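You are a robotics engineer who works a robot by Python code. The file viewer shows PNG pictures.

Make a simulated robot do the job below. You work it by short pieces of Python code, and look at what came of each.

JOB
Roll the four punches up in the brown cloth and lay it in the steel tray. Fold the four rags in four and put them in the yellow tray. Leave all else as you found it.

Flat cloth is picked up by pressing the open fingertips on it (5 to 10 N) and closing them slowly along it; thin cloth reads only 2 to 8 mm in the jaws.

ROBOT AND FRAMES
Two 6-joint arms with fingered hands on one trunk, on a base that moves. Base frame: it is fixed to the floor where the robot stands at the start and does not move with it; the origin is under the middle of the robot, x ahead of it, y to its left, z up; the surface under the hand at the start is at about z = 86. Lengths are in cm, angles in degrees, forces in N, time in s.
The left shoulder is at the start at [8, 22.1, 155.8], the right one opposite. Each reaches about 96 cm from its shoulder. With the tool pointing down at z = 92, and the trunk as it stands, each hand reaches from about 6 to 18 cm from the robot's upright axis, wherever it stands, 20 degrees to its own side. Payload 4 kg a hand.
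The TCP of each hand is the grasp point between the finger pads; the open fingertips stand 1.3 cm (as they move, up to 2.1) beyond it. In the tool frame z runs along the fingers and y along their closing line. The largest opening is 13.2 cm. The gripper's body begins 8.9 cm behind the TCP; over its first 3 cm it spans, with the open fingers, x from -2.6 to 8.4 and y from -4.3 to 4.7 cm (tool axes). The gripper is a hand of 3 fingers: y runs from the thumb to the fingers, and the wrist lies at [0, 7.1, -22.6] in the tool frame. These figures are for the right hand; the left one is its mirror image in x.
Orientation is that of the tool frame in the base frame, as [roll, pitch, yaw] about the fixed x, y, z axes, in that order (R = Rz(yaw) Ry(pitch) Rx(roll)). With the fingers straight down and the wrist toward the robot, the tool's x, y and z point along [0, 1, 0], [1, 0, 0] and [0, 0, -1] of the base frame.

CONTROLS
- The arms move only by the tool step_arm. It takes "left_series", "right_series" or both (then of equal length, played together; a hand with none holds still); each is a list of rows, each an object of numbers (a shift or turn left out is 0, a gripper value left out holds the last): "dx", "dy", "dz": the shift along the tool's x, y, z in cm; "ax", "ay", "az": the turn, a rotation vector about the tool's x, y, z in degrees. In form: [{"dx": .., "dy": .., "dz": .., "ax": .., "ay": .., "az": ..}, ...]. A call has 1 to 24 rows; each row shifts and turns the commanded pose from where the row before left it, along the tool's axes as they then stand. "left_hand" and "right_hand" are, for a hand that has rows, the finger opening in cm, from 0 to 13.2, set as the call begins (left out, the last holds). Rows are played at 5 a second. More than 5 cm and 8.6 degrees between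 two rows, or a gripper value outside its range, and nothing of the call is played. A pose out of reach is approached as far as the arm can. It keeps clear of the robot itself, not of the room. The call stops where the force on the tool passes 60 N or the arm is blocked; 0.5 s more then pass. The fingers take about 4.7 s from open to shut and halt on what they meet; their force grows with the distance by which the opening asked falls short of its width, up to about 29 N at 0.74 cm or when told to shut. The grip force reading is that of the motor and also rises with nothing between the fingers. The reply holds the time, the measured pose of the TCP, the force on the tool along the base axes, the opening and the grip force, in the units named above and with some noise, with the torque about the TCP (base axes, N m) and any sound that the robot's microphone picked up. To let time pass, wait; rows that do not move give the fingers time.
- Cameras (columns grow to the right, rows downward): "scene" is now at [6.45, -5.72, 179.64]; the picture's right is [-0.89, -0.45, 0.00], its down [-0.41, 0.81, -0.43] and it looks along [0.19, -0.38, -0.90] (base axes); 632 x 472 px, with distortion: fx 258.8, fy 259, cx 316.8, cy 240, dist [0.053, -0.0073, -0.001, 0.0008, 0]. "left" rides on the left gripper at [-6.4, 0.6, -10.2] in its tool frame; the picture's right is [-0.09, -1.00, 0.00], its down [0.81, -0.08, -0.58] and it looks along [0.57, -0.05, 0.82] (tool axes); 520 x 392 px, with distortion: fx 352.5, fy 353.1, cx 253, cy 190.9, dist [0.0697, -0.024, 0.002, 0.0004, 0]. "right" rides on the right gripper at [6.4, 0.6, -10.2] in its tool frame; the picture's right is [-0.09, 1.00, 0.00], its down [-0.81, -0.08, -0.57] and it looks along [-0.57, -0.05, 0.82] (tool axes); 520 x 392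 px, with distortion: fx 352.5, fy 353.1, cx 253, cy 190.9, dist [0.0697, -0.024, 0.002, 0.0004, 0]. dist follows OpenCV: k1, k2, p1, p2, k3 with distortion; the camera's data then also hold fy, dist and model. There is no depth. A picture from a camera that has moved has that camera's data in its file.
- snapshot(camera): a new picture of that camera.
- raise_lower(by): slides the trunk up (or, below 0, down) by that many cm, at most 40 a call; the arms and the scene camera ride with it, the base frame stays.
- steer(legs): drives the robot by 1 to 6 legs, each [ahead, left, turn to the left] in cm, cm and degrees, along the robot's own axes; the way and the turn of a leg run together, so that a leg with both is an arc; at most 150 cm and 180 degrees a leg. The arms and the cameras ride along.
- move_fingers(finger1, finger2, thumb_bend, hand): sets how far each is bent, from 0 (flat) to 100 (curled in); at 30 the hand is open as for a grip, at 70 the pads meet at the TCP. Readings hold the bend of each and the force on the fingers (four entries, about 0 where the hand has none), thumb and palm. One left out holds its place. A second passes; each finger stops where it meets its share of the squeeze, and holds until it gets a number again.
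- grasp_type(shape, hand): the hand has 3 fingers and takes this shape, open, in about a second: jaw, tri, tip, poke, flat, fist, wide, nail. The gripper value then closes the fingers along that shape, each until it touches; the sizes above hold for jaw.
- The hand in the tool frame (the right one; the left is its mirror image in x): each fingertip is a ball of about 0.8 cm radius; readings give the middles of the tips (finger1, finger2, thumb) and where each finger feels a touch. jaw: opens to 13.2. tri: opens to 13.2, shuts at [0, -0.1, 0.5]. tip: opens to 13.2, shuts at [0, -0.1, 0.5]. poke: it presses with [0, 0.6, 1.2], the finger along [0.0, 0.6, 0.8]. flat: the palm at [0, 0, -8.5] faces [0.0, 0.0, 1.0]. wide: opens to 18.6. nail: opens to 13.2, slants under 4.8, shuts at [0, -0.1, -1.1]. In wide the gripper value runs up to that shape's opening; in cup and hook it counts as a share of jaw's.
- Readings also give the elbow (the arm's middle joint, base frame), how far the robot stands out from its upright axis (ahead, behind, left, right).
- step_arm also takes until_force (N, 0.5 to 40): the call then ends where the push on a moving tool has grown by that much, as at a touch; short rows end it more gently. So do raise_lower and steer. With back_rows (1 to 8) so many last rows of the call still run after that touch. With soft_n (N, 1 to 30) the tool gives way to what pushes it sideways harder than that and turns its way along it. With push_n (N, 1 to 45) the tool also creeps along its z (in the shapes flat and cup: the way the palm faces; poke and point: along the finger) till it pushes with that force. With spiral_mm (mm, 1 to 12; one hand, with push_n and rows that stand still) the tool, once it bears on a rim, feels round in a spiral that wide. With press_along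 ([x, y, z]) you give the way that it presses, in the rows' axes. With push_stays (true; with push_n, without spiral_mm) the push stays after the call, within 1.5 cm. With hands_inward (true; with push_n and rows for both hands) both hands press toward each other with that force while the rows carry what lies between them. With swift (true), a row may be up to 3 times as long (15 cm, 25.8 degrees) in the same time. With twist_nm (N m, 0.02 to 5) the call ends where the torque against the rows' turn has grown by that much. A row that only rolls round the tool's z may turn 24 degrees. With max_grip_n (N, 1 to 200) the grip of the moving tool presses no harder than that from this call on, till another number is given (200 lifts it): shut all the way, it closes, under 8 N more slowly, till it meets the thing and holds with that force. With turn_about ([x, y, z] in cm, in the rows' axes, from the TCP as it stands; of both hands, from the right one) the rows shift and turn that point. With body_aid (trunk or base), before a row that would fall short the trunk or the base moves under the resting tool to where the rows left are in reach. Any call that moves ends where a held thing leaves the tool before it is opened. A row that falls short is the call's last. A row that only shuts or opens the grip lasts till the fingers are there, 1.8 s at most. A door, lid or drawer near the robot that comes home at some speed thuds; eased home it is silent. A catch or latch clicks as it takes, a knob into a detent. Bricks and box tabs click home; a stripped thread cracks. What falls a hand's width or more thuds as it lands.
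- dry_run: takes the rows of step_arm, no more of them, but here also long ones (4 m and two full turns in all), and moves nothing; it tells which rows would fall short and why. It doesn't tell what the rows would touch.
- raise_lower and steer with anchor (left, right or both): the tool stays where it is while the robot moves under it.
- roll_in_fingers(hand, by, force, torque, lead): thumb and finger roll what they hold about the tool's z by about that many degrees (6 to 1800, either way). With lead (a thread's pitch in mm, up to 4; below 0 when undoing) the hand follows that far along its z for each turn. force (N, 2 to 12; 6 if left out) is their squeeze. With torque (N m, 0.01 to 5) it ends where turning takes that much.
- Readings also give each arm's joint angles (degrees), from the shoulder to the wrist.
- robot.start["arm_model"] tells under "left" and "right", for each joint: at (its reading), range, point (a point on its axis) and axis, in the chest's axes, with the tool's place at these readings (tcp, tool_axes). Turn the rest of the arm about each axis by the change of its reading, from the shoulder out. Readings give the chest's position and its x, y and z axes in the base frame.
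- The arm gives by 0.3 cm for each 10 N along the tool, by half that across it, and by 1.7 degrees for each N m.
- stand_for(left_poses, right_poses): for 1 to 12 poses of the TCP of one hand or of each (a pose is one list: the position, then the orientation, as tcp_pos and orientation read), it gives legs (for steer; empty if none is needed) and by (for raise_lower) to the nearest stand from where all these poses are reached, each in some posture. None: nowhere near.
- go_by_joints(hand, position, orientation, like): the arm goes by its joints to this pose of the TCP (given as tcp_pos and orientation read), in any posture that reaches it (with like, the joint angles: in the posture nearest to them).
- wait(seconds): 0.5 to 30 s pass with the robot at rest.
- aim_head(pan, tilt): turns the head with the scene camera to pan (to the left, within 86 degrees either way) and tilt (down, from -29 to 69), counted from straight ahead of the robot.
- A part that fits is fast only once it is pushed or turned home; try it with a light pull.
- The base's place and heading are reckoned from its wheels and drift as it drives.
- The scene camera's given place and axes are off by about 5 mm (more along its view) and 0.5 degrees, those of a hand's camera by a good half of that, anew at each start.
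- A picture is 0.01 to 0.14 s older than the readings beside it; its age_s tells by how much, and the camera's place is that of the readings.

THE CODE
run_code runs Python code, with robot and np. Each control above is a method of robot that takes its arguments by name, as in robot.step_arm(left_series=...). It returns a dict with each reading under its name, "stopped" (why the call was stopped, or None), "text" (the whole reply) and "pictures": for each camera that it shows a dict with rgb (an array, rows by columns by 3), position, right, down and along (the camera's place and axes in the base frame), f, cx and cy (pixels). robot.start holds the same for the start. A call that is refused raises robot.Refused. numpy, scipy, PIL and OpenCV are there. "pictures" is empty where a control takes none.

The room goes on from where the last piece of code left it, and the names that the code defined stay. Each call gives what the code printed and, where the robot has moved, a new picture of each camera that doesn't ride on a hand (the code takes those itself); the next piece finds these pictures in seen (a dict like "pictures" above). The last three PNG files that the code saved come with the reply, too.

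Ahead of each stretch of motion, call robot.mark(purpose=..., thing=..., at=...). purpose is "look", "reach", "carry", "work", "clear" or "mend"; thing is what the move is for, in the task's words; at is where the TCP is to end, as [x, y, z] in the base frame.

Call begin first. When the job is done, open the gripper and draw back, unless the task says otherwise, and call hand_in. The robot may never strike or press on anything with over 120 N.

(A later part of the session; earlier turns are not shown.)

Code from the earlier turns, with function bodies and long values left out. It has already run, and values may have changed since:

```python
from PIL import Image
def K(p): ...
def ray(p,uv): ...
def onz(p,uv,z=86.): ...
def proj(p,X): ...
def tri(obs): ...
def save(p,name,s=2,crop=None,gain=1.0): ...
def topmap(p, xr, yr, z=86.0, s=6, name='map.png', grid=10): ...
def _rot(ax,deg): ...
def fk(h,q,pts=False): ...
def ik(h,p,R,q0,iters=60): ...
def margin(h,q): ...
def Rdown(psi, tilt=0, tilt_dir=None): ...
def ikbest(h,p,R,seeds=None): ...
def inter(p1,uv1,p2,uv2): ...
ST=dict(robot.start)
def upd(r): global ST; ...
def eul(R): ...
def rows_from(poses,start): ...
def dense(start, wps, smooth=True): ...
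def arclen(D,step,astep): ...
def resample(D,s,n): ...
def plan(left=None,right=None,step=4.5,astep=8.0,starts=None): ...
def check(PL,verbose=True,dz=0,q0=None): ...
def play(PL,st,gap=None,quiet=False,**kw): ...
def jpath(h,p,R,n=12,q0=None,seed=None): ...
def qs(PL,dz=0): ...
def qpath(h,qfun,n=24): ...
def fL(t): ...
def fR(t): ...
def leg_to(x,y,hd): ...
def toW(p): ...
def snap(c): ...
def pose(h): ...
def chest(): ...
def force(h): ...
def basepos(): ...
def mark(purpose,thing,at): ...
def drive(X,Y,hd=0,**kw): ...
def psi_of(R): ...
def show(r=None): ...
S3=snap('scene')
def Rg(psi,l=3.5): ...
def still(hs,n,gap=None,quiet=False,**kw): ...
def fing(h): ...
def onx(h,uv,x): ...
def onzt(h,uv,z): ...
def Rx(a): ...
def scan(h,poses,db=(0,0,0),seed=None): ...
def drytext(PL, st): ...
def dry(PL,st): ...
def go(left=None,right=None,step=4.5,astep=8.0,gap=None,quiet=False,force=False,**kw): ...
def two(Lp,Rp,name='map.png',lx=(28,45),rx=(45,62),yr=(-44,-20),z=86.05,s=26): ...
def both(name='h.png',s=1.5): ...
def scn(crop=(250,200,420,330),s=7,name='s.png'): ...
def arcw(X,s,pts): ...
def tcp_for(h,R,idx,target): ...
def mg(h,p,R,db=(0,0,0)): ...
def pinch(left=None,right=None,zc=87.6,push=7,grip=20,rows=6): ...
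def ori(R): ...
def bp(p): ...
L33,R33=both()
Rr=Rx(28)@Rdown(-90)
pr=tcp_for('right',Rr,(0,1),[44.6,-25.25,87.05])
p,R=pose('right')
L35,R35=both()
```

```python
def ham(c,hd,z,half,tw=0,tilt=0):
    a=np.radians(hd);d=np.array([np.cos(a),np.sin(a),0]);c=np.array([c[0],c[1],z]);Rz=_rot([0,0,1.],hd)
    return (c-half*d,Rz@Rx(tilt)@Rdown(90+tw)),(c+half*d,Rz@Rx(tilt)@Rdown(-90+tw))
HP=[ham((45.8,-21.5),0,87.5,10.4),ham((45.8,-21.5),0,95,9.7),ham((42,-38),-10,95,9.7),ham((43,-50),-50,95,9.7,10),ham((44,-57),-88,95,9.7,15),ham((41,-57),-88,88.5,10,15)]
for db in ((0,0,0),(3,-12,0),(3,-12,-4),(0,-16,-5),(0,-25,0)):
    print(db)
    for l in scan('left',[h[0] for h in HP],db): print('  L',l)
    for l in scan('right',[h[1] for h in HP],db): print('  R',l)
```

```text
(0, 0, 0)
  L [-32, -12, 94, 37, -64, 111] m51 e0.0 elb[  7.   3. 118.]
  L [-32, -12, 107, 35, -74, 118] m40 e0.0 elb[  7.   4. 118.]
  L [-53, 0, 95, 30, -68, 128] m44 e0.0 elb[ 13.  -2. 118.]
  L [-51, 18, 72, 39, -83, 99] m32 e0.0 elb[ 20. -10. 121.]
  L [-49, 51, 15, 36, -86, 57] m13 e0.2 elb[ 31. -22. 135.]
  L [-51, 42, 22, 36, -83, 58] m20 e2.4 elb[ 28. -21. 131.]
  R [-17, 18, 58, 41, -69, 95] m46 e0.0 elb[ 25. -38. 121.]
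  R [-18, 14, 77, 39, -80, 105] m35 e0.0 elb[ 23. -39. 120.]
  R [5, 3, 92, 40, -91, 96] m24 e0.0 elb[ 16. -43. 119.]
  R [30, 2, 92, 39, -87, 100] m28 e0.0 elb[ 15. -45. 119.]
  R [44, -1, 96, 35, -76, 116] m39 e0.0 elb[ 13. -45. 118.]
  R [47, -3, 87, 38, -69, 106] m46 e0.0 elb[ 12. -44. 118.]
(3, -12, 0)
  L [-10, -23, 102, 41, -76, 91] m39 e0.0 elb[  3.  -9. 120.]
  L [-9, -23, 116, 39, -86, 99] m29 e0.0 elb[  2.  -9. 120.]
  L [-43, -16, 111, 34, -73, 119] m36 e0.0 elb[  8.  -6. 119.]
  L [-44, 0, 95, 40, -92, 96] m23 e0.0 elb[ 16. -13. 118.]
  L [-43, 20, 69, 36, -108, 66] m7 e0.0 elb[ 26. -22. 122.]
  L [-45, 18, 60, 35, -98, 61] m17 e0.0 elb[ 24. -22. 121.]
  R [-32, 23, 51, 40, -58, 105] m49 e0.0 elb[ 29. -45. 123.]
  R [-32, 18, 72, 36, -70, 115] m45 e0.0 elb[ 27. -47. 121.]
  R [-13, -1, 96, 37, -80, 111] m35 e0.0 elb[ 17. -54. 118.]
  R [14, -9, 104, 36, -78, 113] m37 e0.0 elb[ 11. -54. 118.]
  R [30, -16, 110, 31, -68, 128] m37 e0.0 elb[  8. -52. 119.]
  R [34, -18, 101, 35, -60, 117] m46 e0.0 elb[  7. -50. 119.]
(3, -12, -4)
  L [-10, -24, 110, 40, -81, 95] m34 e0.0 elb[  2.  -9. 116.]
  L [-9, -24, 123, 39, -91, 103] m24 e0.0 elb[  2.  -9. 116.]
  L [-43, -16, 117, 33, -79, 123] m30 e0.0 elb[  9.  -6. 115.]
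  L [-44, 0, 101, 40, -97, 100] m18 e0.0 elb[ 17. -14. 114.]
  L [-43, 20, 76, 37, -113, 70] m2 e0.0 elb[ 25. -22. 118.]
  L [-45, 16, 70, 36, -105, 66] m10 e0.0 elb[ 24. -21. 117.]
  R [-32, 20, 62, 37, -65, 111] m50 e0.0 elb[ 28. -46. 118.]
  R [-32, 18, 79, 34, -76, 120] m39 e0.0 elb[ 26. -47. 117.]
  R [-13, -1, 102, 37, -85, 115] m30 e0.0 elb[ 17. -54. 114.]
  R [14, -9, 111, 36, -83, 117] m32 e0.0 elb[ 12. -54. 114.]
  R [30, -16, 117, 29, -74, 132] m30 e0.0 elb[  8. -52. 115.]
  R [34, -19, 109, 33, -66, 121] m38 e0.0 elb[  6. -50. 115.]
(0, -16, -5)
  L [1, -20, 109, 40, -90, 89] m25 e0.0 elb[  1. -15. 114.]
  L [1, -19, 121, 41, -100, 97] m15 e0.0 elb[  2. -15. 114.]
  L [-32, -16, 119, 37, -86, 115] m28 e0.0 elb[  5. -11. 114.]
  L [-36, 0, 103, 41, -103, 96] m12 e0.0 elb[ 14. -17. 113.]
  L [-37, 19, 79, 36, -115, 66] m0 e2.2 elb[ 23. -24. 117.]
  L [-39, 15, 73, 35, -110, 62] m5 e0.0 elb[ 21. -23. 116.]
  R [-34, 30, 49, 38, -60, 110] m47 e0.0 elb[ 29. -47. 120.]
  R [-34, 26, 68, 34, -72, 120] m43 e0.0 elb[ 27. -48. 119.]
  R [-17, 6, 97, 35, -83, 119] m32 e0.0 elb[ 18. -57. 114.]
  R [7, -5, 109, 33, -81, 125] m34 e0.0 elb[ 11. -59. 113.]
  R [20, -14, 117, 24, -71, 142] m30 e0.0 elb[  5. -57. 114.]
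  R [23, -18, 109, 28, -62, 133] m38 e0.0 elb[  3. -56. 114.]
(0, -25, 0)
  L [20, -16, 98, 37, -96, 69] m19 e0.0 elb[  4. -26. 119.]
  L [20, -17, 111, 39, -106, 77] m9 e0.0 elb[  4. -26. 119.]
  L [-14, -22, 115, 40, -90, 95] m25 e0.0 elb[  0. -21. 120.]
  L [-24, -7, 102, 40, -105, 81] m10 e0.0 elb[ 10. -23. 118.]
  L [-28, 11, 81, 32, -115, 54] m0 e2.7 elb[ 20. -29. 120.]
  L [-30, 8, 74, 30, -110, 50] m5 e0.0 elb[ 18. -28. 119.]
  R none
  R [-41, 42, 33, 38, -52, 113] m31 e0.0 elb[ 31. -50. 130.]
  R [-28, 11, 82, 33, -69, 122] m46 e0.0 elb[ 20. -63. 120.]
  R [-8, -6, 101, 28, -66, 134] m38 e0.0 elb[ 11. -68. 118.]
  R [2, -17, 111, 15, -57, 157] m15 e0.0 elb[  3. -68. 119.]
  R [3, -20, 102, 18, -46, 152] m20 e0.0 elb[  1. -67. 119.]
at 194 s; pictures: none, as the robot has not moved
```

```python
mark("reach","the roll's two ends",[56.2,-21.8,88])
b=basepos();drive(b[0]+3,b[1]-12,0)
WL=[([52,-14,97],Rdown(102)),([38,-19,94],Rdown(92)),([35.4,-21.2,91.5],Rdown(90))]
WR=[([56,-32,94],Rx(4)@Rdown(-90)),([56.2,-21.8,91.5],Rdown(-90))]
r=go(WL,WR,step=2.8,gap={'left':3.4,'right':3.4})
L36,R36=both();two(L36,R36,lx=(28,43),rx=(42,62),yr=(-34,-10),z=86.3)
```

```text
base [  5.49 -32.71   0.  ] None
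t=199.4 stop=None
 left [ 35.42 -21.29  91.45] psi 90 z[-0.    0.01 -1.  ] F[0.2  0.57 0.  ] gap 3.39 grip 0.1
 right [ 56.2  -21.84  91.56] psi -90 z[-0.  0. -1.] F[-0.4  -0.92 -0.1 ] gap 3.45 grip 0.1
at 199 s; pictures: scene, h.png, map.png
```

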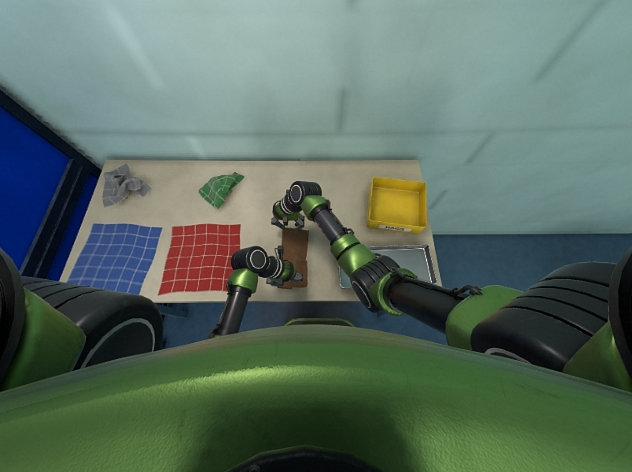

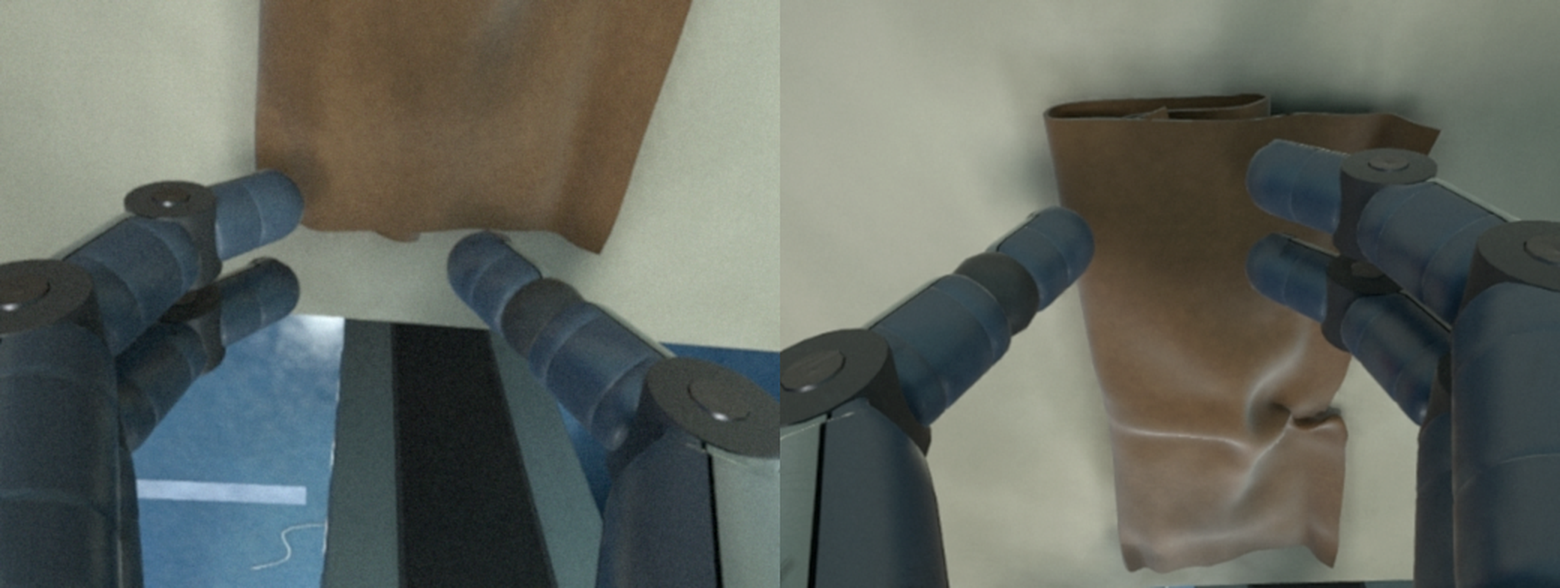

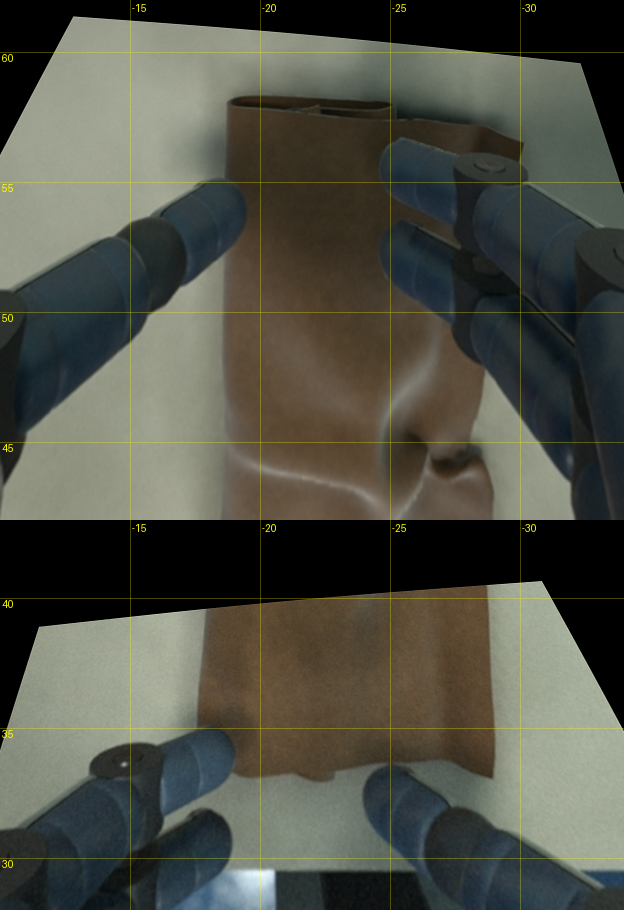

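```python
mark("work","the roll's two ends: pinch all layers",[55.9,-21.9,87.6])
pinch(([35.05,-20.3],Rdown(90)),([55.9,-21.9],Rdown(-90)),zc=87.8,push=8,grip=29,rows=8);fing('left');fing('right')
L37,R37=both()
```

```text
pressed {'left': (array([ 35.09, -20.33,  87.52]), array([0.27, 0.08, 8.9 ])), 'right': (array([ 56.  , -21.88,  87.61]), array([-0.82, -1.49,  8.  ]))}
t=207.8 stop=None
 left [ 35.13 -20.25  87.43] psi 90 z[ 0.  0. -1.] F[1.45 1.37 5.5 ] gap 0.67 grip 29.0
 right [ 55.93 -21.9   87.59] psi -90 z[ 0. -0. -1.] F[-1.48 -1.23  7.8 ] gap 0.23 grip 28.6
left forces [0.0, 0.0, 0.0, 0.1, 0.0, 0.0] tips [[-1.17, 0.29, 0.38], [1.19, -0.07, 0.18], [-0.05, -1.23, 0.09]] bend [72.0, 74.0, 65.0] touch [[-0.68, 0.1, 1.19], None, None]
right forces [0.1, 0.1, 0.0, 0.0, 0.1, 0.0] tips [[1.18, 0.76, 0.46], [-1.23, 1.0, 0.41], [0.01, -0.64, 0.31]] bend [70.0, 69.0, 71.0] touch [None, None, [0.23, -4.66, 1.35]]
at 208 s; pictures: scene, h.png
```

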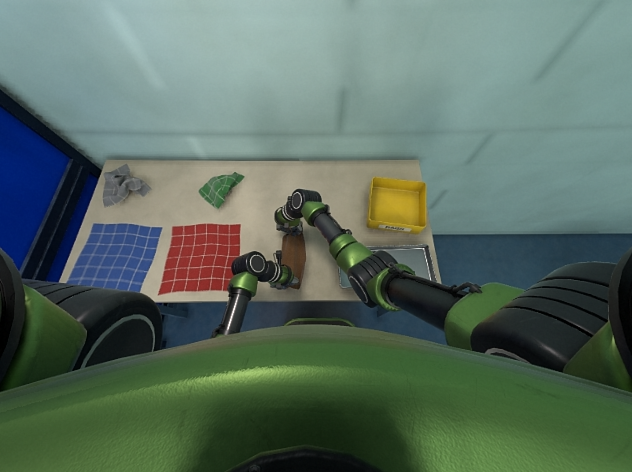

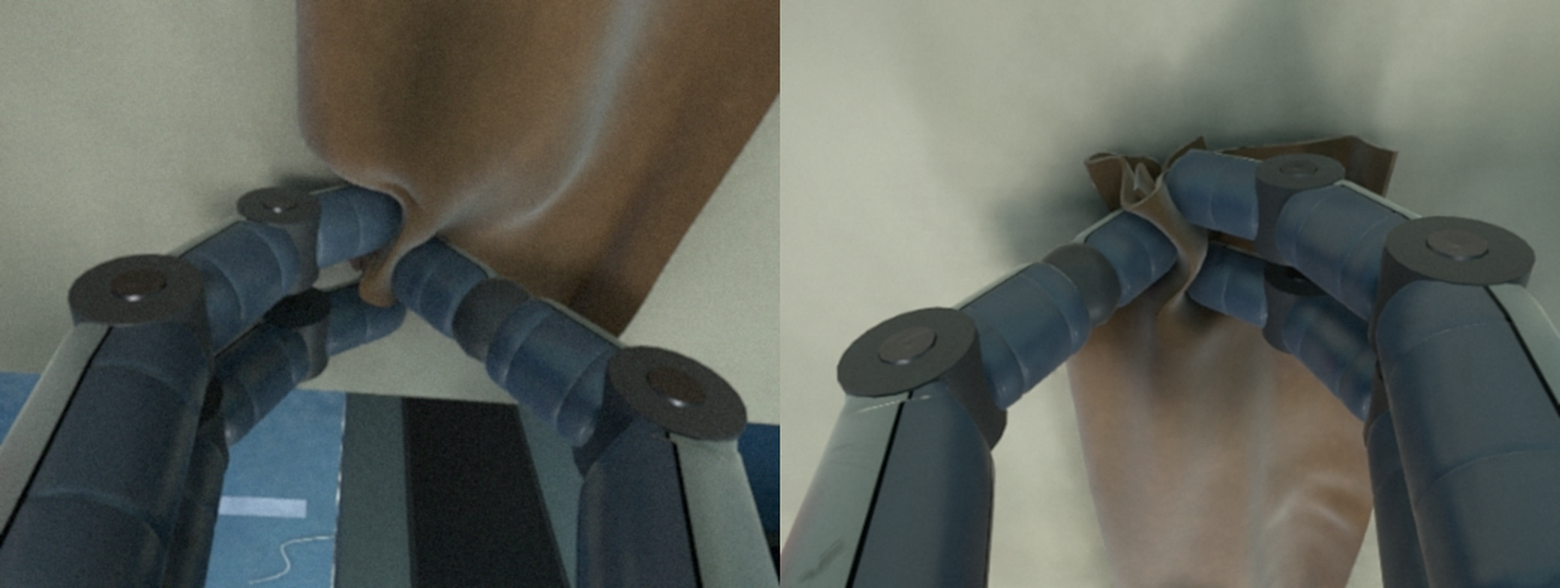

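```python
mark("carry","the roll of punches",[41,-67,88.5])
pl,_=pose('left');pr,_=pose('right')
r=go([(pl+[0.45,0,3.2],None)],[(pr+[-0.45,0,3.2],None)],step=0.35);fing('left');fing('right')
L38,R38=both();S=scn(crop=(250,190,340,310),s=8)
```

```text
t=210.8 stop=None
 left [ 35.57 -20.29  90.28] psi 90 z[-0.01  0.   -1.  ] F[ 0.95  0.27 -3.6 ] gap 0.64 grip 29.0
 right [ 55.5  -21.92  90.48] psi -90 z[ 0. -0. -1.] F[-0.91 -0.41 -3.2 ] gap 0.17 grip 28.8
left forces [0.0, 0.1, 0.1, 0.0, 0.0, 0.0] tips [[-1.18, 0.33, 0.53], [1.24, -0.18, 0.22], [-0.05, -1.23, 0.09]] bend [72.0, 74.0, 65.0] touch [[-0.68, 0.1, 1.19], None, None]
right forces [0.0, 0.0, 0.0, 0.0, 0.0, 0.0] tips [[1.18, 0.76, 0.46], [-1.23, 1.0, 0.41], [0.01, -0.64, 0.31]] bend [70.0, 69.0, 71.0] touch [None, None, [0.23, -4.66, 1.35]]
at 211 s; pictures: scene, h.png, s.png
```

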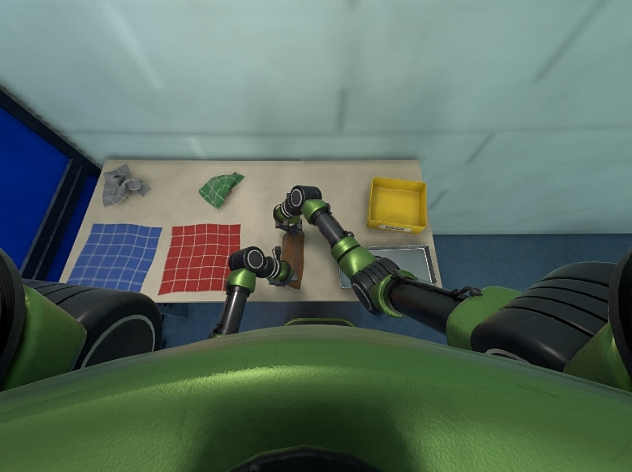

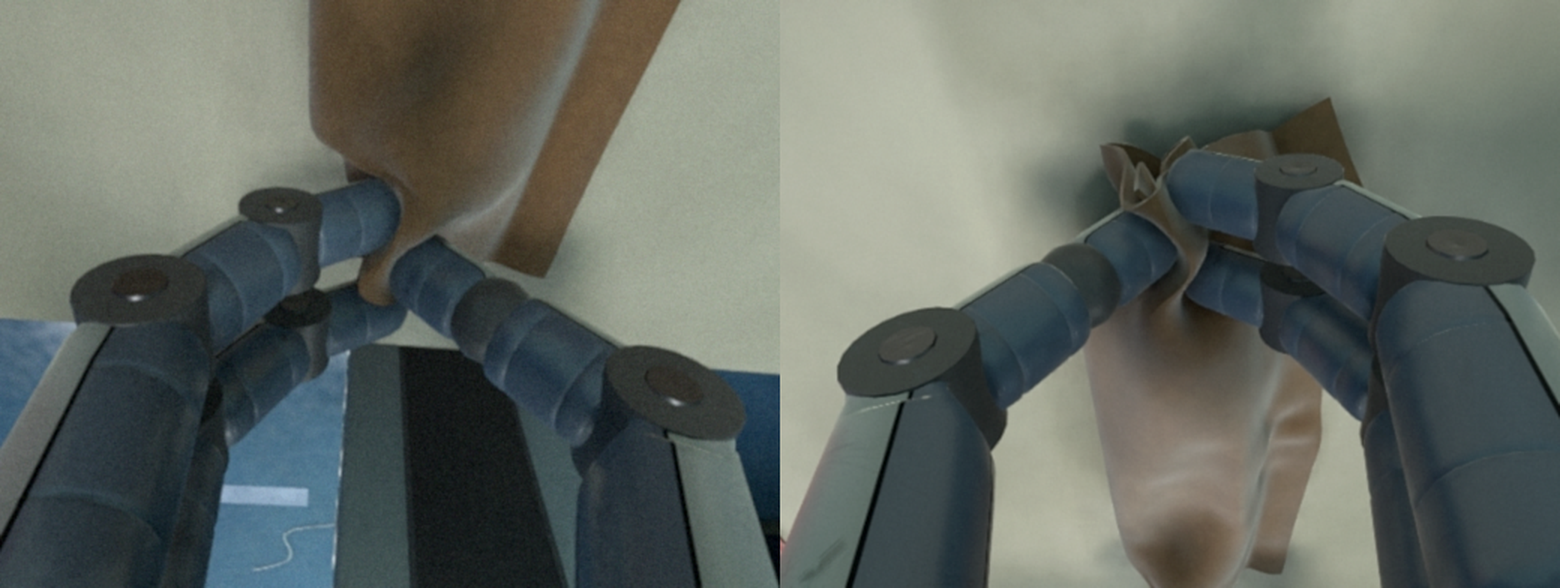

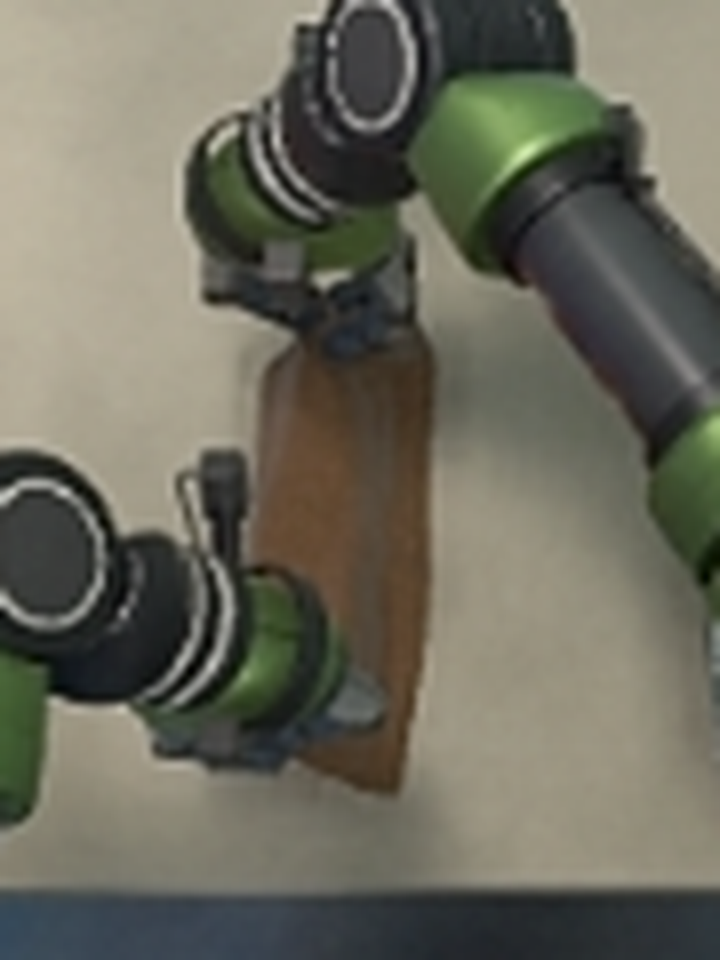

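```python
def hamw(lst):
    H=[ham(*a) for a in lst];return [h[0] for h in H],[h[1] for h in H]
def ham_plan(lst,start,n):
    # interpolate the roll's own pose, so that the hands keep their distance
    A=np.array([[a[0][0],a[0][1],a[1],a[2],a[3],a[4],a[5]] for a in [start]+lst],float)
    d=np.r_[0,np.cumsum(np.maximum(np.linalg.norm(np.diff(A[:,[0,1,3]],axis=0),axis=1),np.abs(np.diff(A[:,2]))*0.3))]
    T=np.linspace(0,d[-1],n+1)[1:];B=np.stack([np.interp(T,d,A[:,i]) for i in range(7)],1)
    H=[ham(b[:2],b[2],b[3],b[4],b[5],b[6]) for b in B]
    return {'left':[h[0] for h in H],'right':[h[1] for h in H]},{h:pose(h) for h in('left','right')}
pl,_=pose('left');pr,_=pose('right');c=(pl+pr)/2;d=pr-pl
s0=(c[:2],np.degrees(np.arctan2(d[1],d[0])),c[2],np.linalg.norm(d)/2,4.7,0);print(s0)
s1=((41.5,-34.5),2,93.2,10,0,0)
full=[((44.5,-24),-3,92.8,10,3,0),s1,((41.2,-46),2,93.2,10,0,0),((41.5,-52),-35,93.2,10,8,0),((43,-57),-88,93.2,10,22,0),((40.8,-57),-88,89,10,22,0)]
PL,st=ham_plan(full,s0,24);check(PL);dry(PL,st)
PL,st=ham_plan(full[:2],s0,12);r=play(PL,st)
L39,R39=both();S=scn(crop=(280,190,400,310),s=8)
```

```text
(array([ 45.54, -21.1 ]), np.float64(-4.665125704367195), np.float64(90.38), np.float64(9.998824930960637), 4.7, 0)
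left rows 24 min margin 13 err 0.00 maxjump 8 end q [-45.  17.   0.  63.  37. -96.  68.]
right rows 24 min margin 24 err 0.00 maxjump 6 end q [ 36. -17.   0. 101.  37. -66. 110.]
every row is in reach
t=213.9 stop=None
 left [ 31.53 -34.91  93.3 ] psi 92 z[ 0.01 -0.01 -1.  ] F[ 0.65  0.55 -3.8 ] gap 0.64 grip 29.7
 right [ 51.41 -34.12  93.23] psi -88 z[ 0.  0. -1.] F[-0.89  0.04 -3.2 ] gap 0.17 grip 28.7
at 214 s; pictures: scene, h.png, s.png
```

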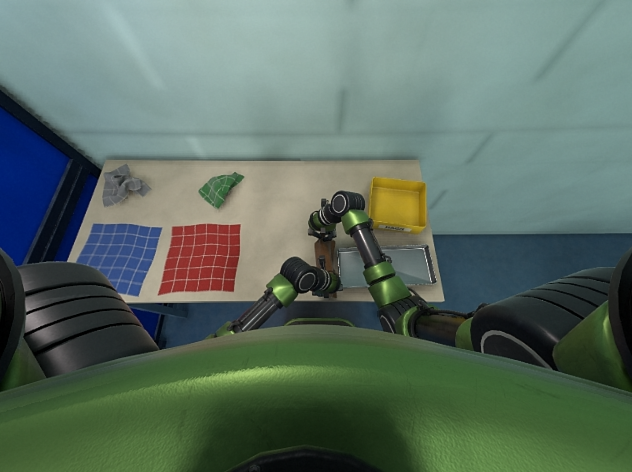

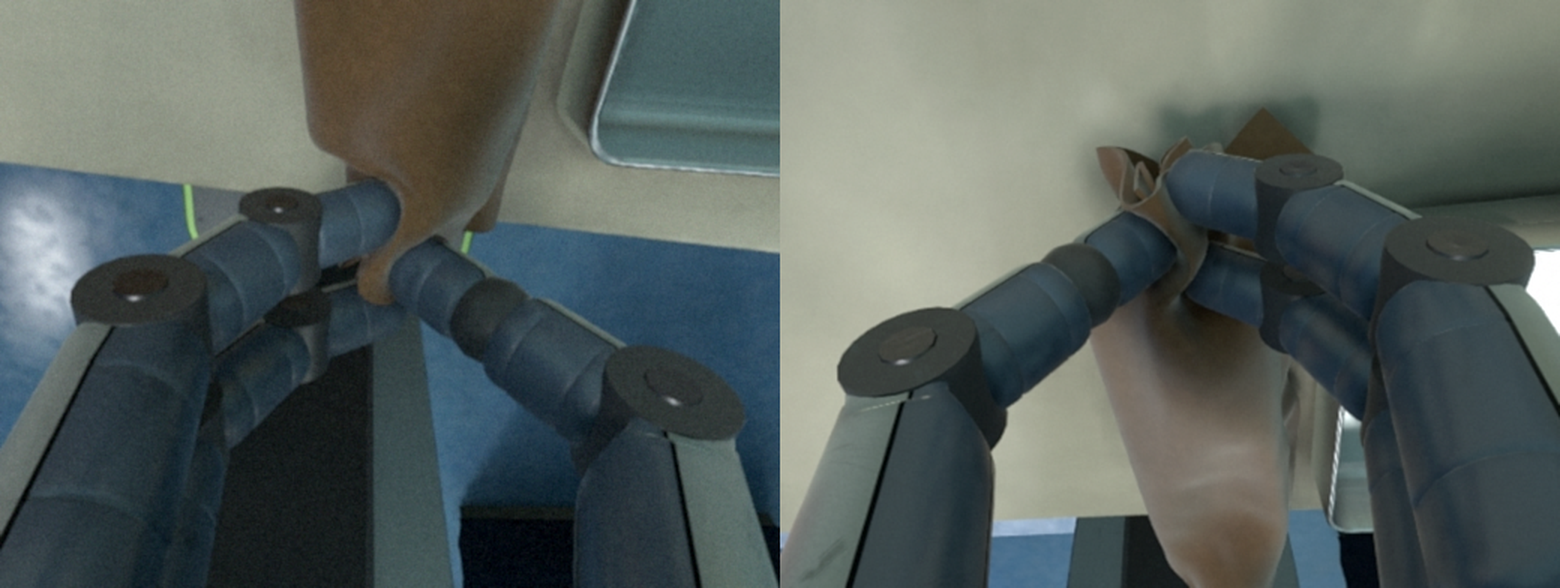

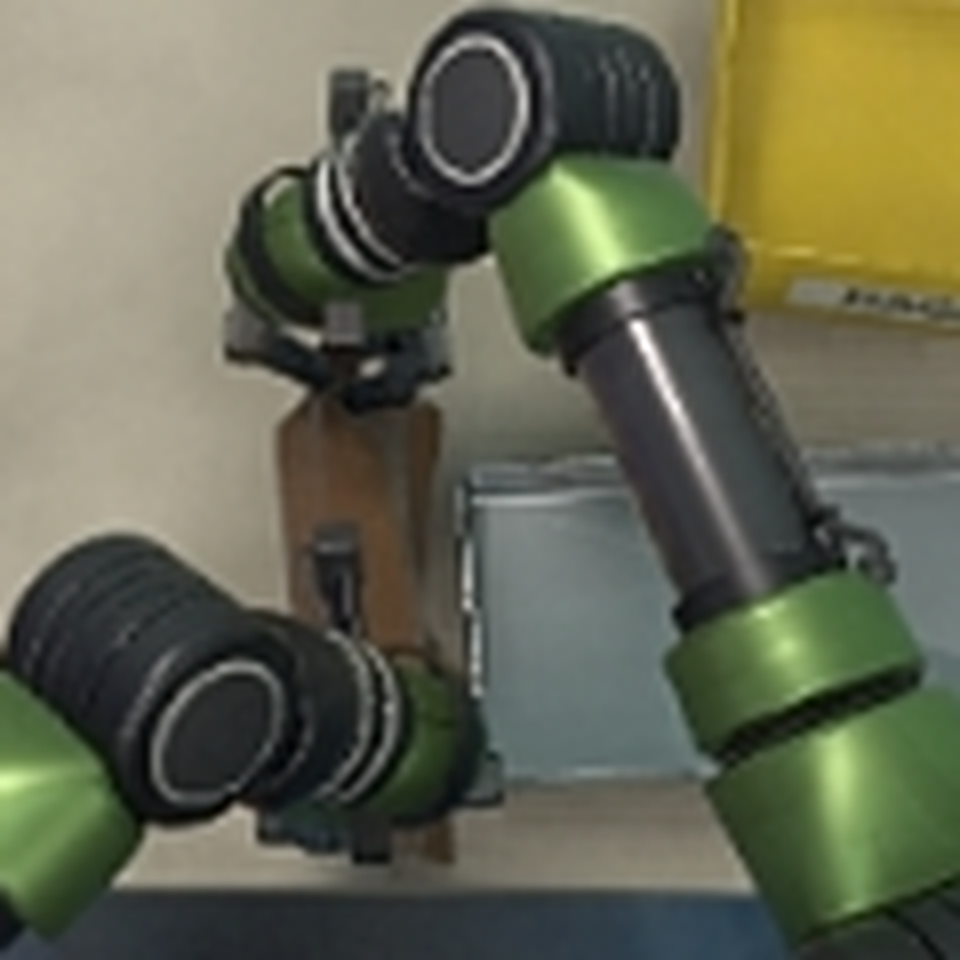

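```python
PL,st=ham_plan(full[2:3],s1,16);r=play(PL,st,until_force=4)
L40,R40=both('h0.png')
if not r['stopped']:
    PL,st=ham_plan([((41.5,-52),-35,93.2,10,8,0),((44,-57),-88,93.0,10,22,0)],full[2],20);dry(PL,st);r=play(PL,st)
    L41,R41=both();S=scn(crop=(320,200,460,310),s=8)
```

```text
t=220.0 stop=None
 left [ 31.22 -46.44  93.2 ] psi 92 z[ 0.    0.01 -1.  ] F[ 1.36  0.39 -2.8 ] gap 0.61 grip 28.9
 right [ 51.32 -45.74  93.23] psi -88 z[ 0.   -0.01 -1.  ] F[-0.81 -0.01 -1.9 ] gap 0.17 grip 29.1
every row is in reach
t=225.4 stop=None
 left [ 43.75 -46.99  92.92] psi 24 z[-0.   -0.01 -1.  ] F[-3.93  2.41  1.3 ] gap 0.52 grip 28.8
 right [ 44.37 -66.99  92.93] psi -156 z[-0.01  0.01 -1.  ] F[ 0.5   0.07 -2.3 ] gap 0.14 grip 29.3
at 225 s; pictures: scene, h0.png, h.png, s.png
```

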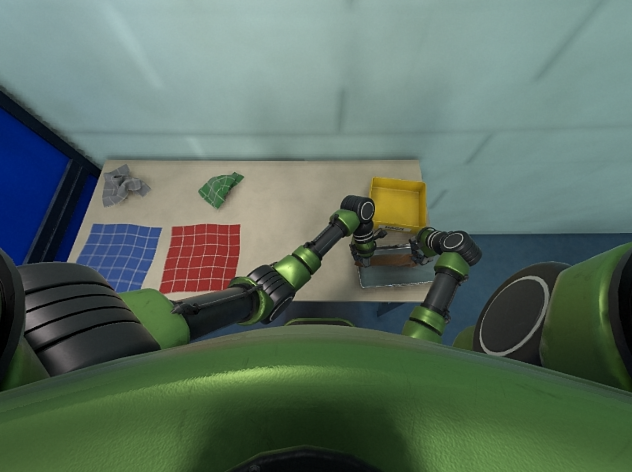

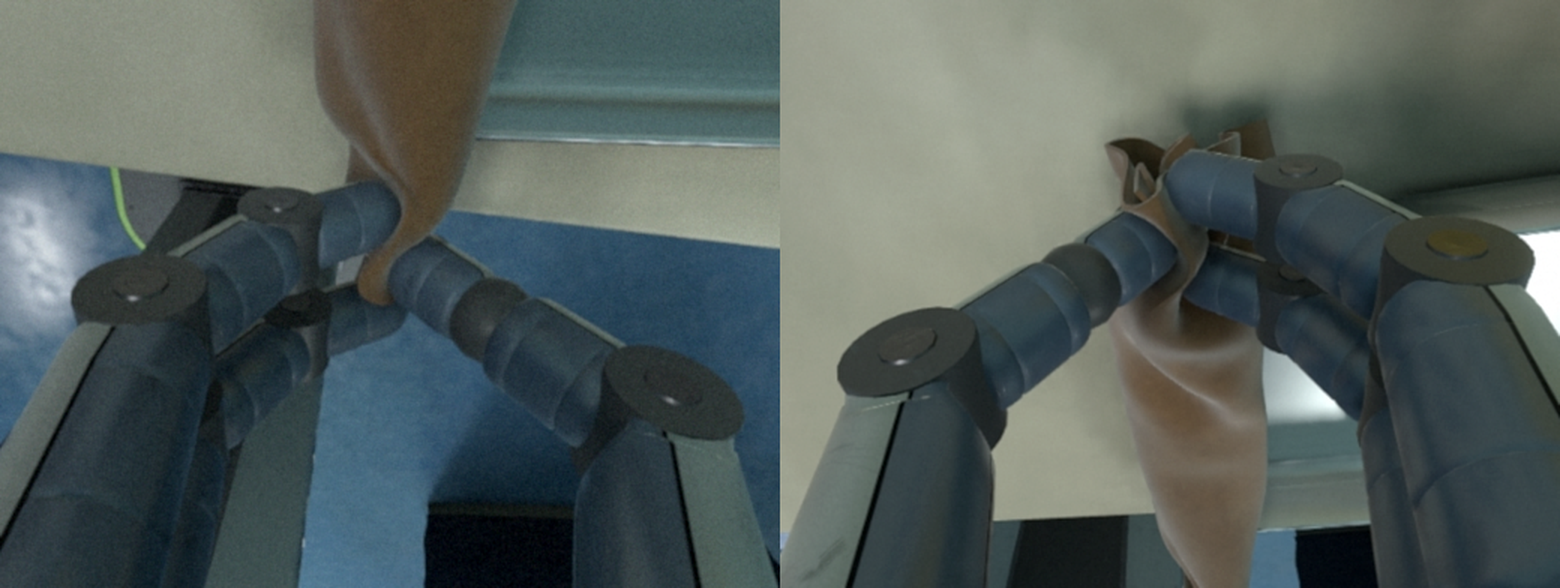

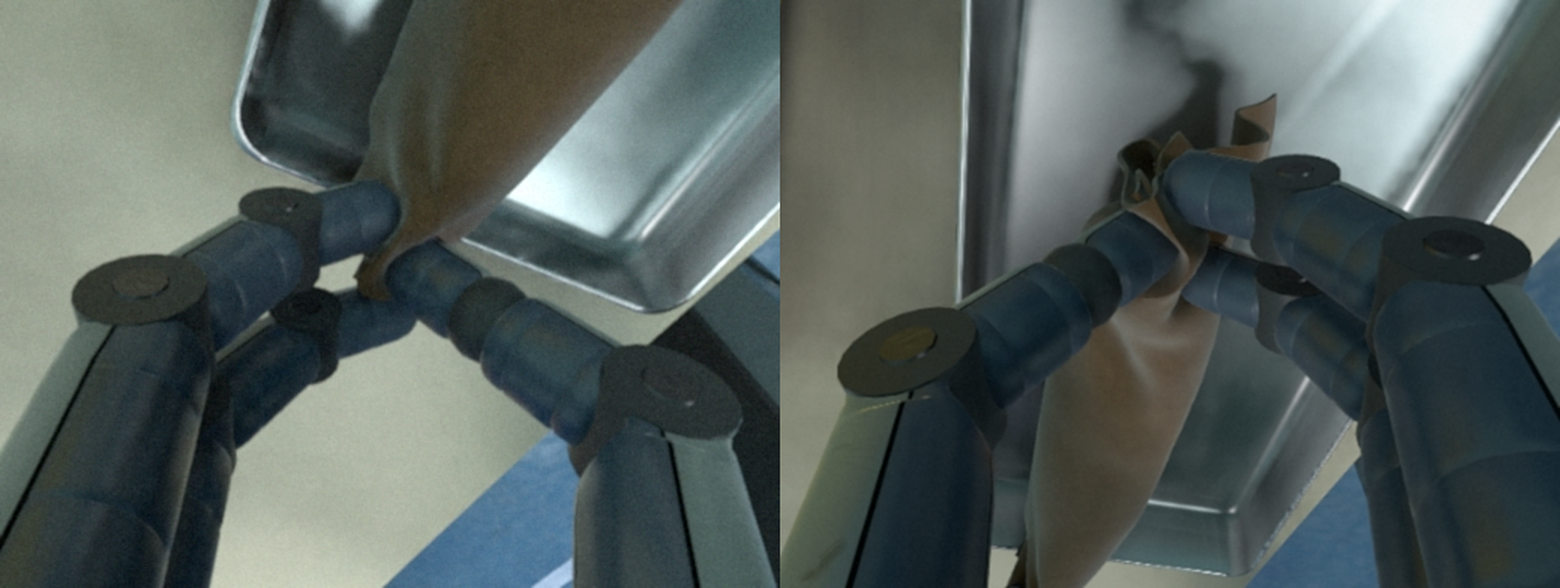

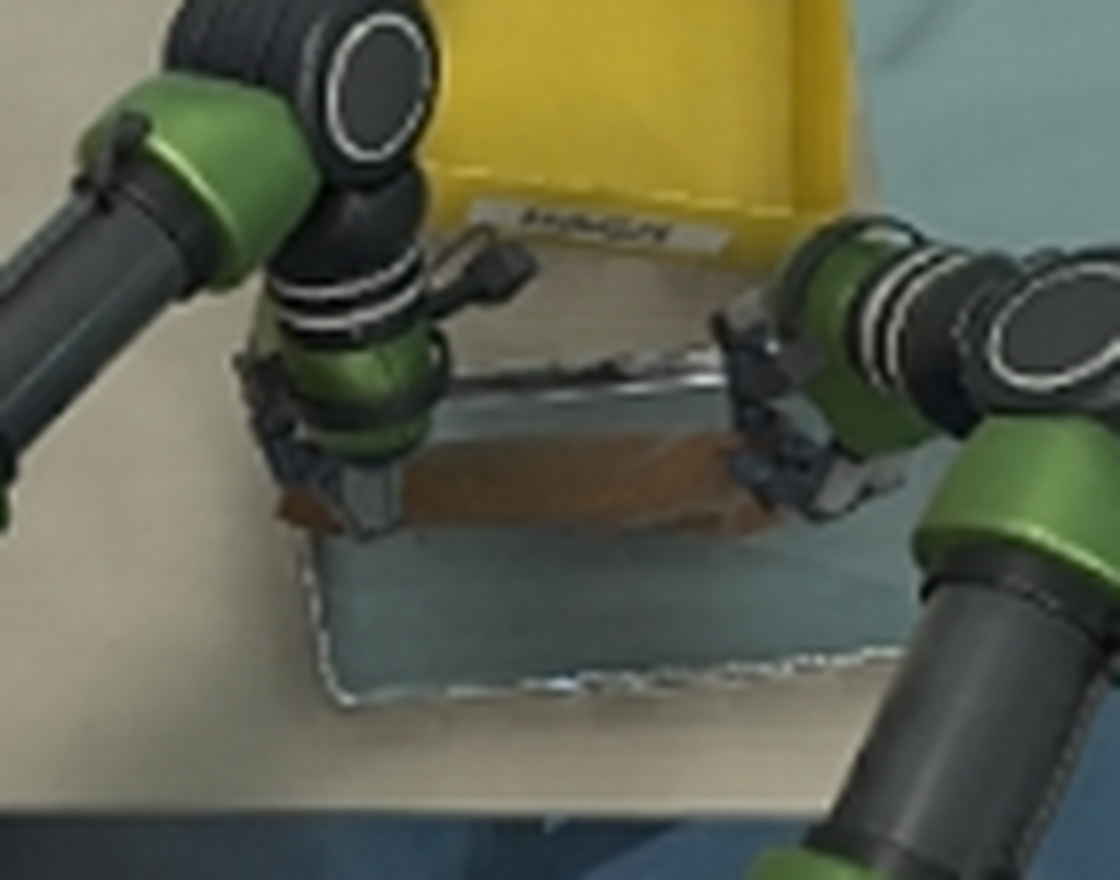

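```python
S41=snap('scene')
a=topmap(S3,(25,60),(-88,-34),z=89.3,s=20,grid=5,name=None);b=topmap(S41,(25,60),(-88,-34),z=89.3,s=20,grid=5,name=None)
Image.fromarray(np.vstack([np.array(a),np.array(b)])).save('map.png')
a=topmap(L41,(28,56),(-62,-36),z=89.3,s=20,grid=5,name=None);b=topmap(R41,(28,56),(-76,-38),z=89.3,s=20,grid=5,name=None)
Image.fromarray(np.hstack([np.array(a),np.array(b)])).save('map2.png')
```

```text
at 225 s; pictures: map.png, map2.png
```

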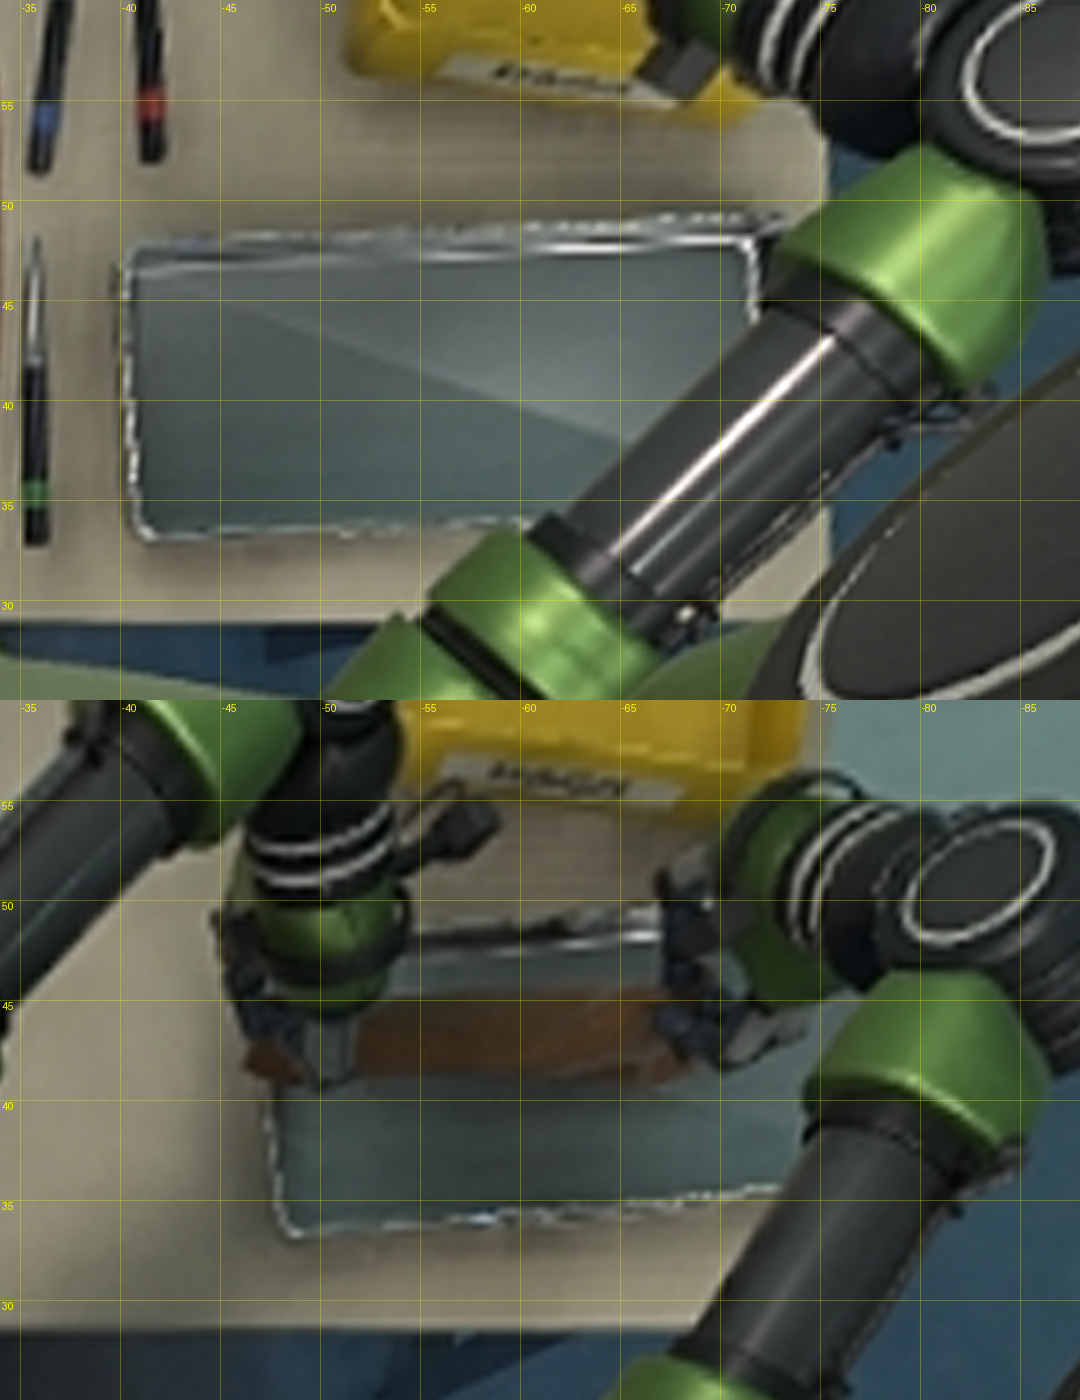

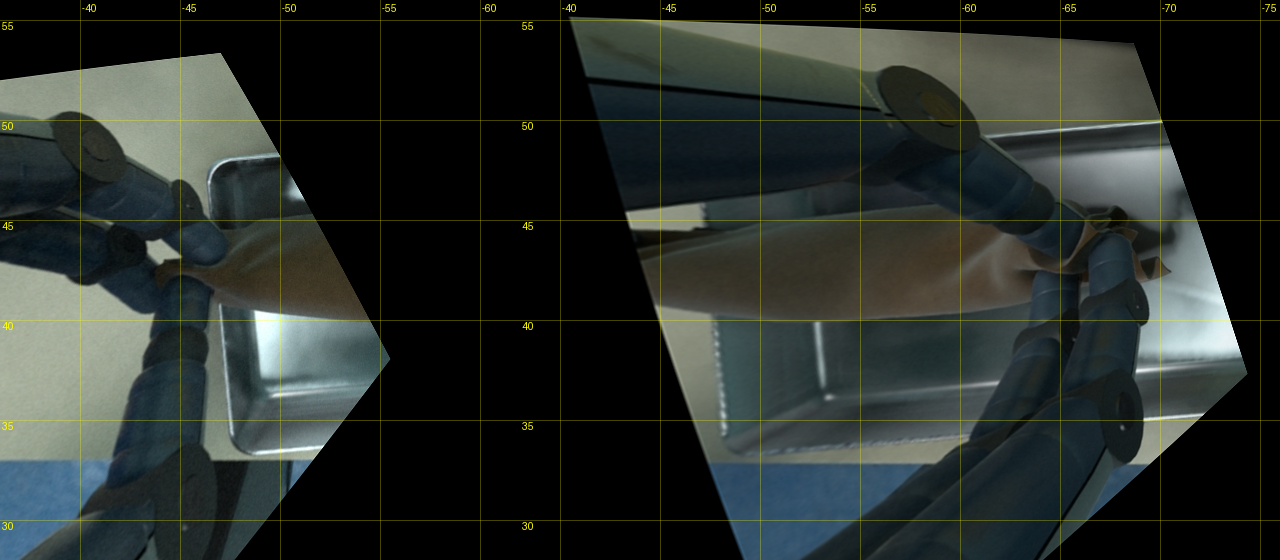

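```python
s2=((44,-57),-88,93.0,10,22,0)
lst=[((44.3,-58),-87,94,10,22,0),((45,-61.2),-86,93.6,10,22,0)]
PL,st=ham_plan(lst+[((41,-61.4),-86,88.6,10.3,22,0)],s2,20);check(PL);dry(PL,st)
assert 'short' not in drytext(PL,st)
PL,st=ham_plan(lst,s2,7);r=play(PL,st)
L42,R42=both('h0.png');S=scn(crop=(330,210,460,310),s=8,name='s0.png')
```

```text
left rows 20 min margin 13 err 0.01 maxjump 1 end q [-48.  22.   0.  55.  38. -90.  70.]
right rows 20 min margin 40 err 0.01 maxjump 1 end q [ 42. -12.   0.  96.  39. -72. 103.]
every row is in reach
t=227.3 stop=None
 left [ 44.26 -51.19  93.55] psi 26 z[ 0.    0.01 -1.  ] F[-3.95  1.73  1.6 ] gap 0.52 grip 29.1
 right [ 45.72 -71.15  93.6 ] psi -154 z[-0.  0. -1.] F[ 0.11  0.4  -2.4 ] gap 0.14 grip 28.7
at 227 s; pictures: scene, h0.png, s0.png
```

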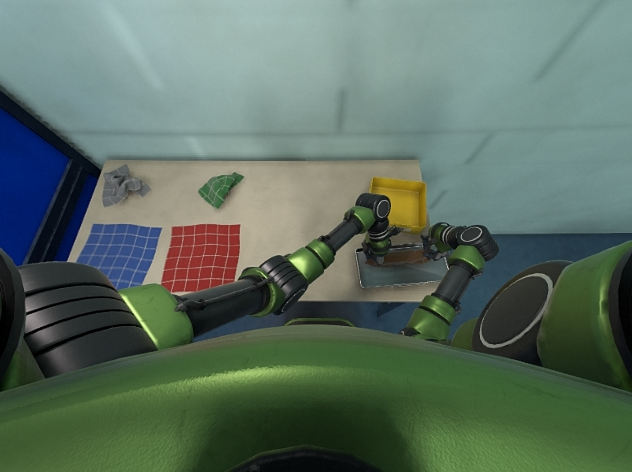

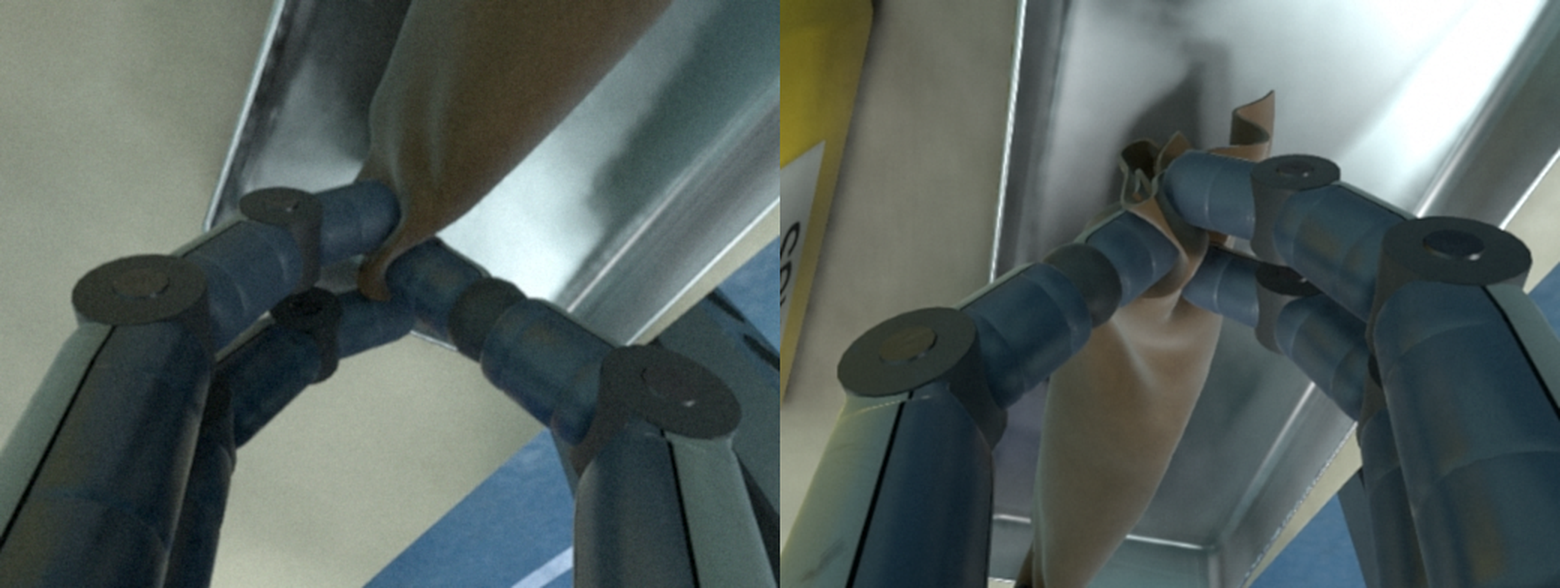

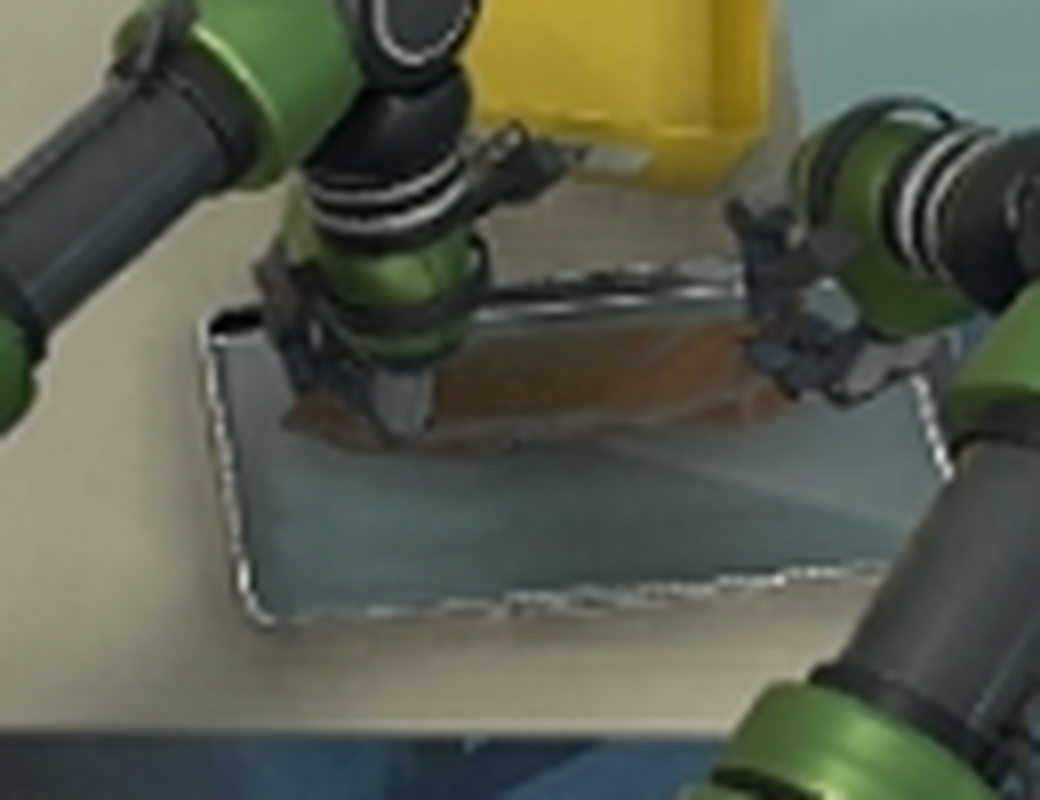

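```python
s3=lst[-1]
lst2=[((44.6,-61.2),-86,92.2,10,22,0),((41.6,-61.4),-86,90.7,10,22,0),((40.4,-61.5),-86,89.7,10.1,22,0),((40.2,-61.5),-86,88.9,10.4,22,0)]
PL,st=ham_plan(lst2,s3,16);r=play(PL,st)
L43,R43=both();S=scn(crop=(330,210,460,310),s=8)
```

```text
t=231.3 stop=None
 left [ 39.51 -51.22  89.04] psi 26 z[-0.   -0.01 -1.  ] F[-2.9   2.41  5.1 ] gap 0.52 grip 29.8
 right [ 40.98 -71.92  88.95] psi -154 z[ 0.   -0.01 -1.  ] F[ 0.91 -0.62  0.6 ] gap 0.14 grip 28.9
at 231 s; pictures: scene, h.png, s.png
```

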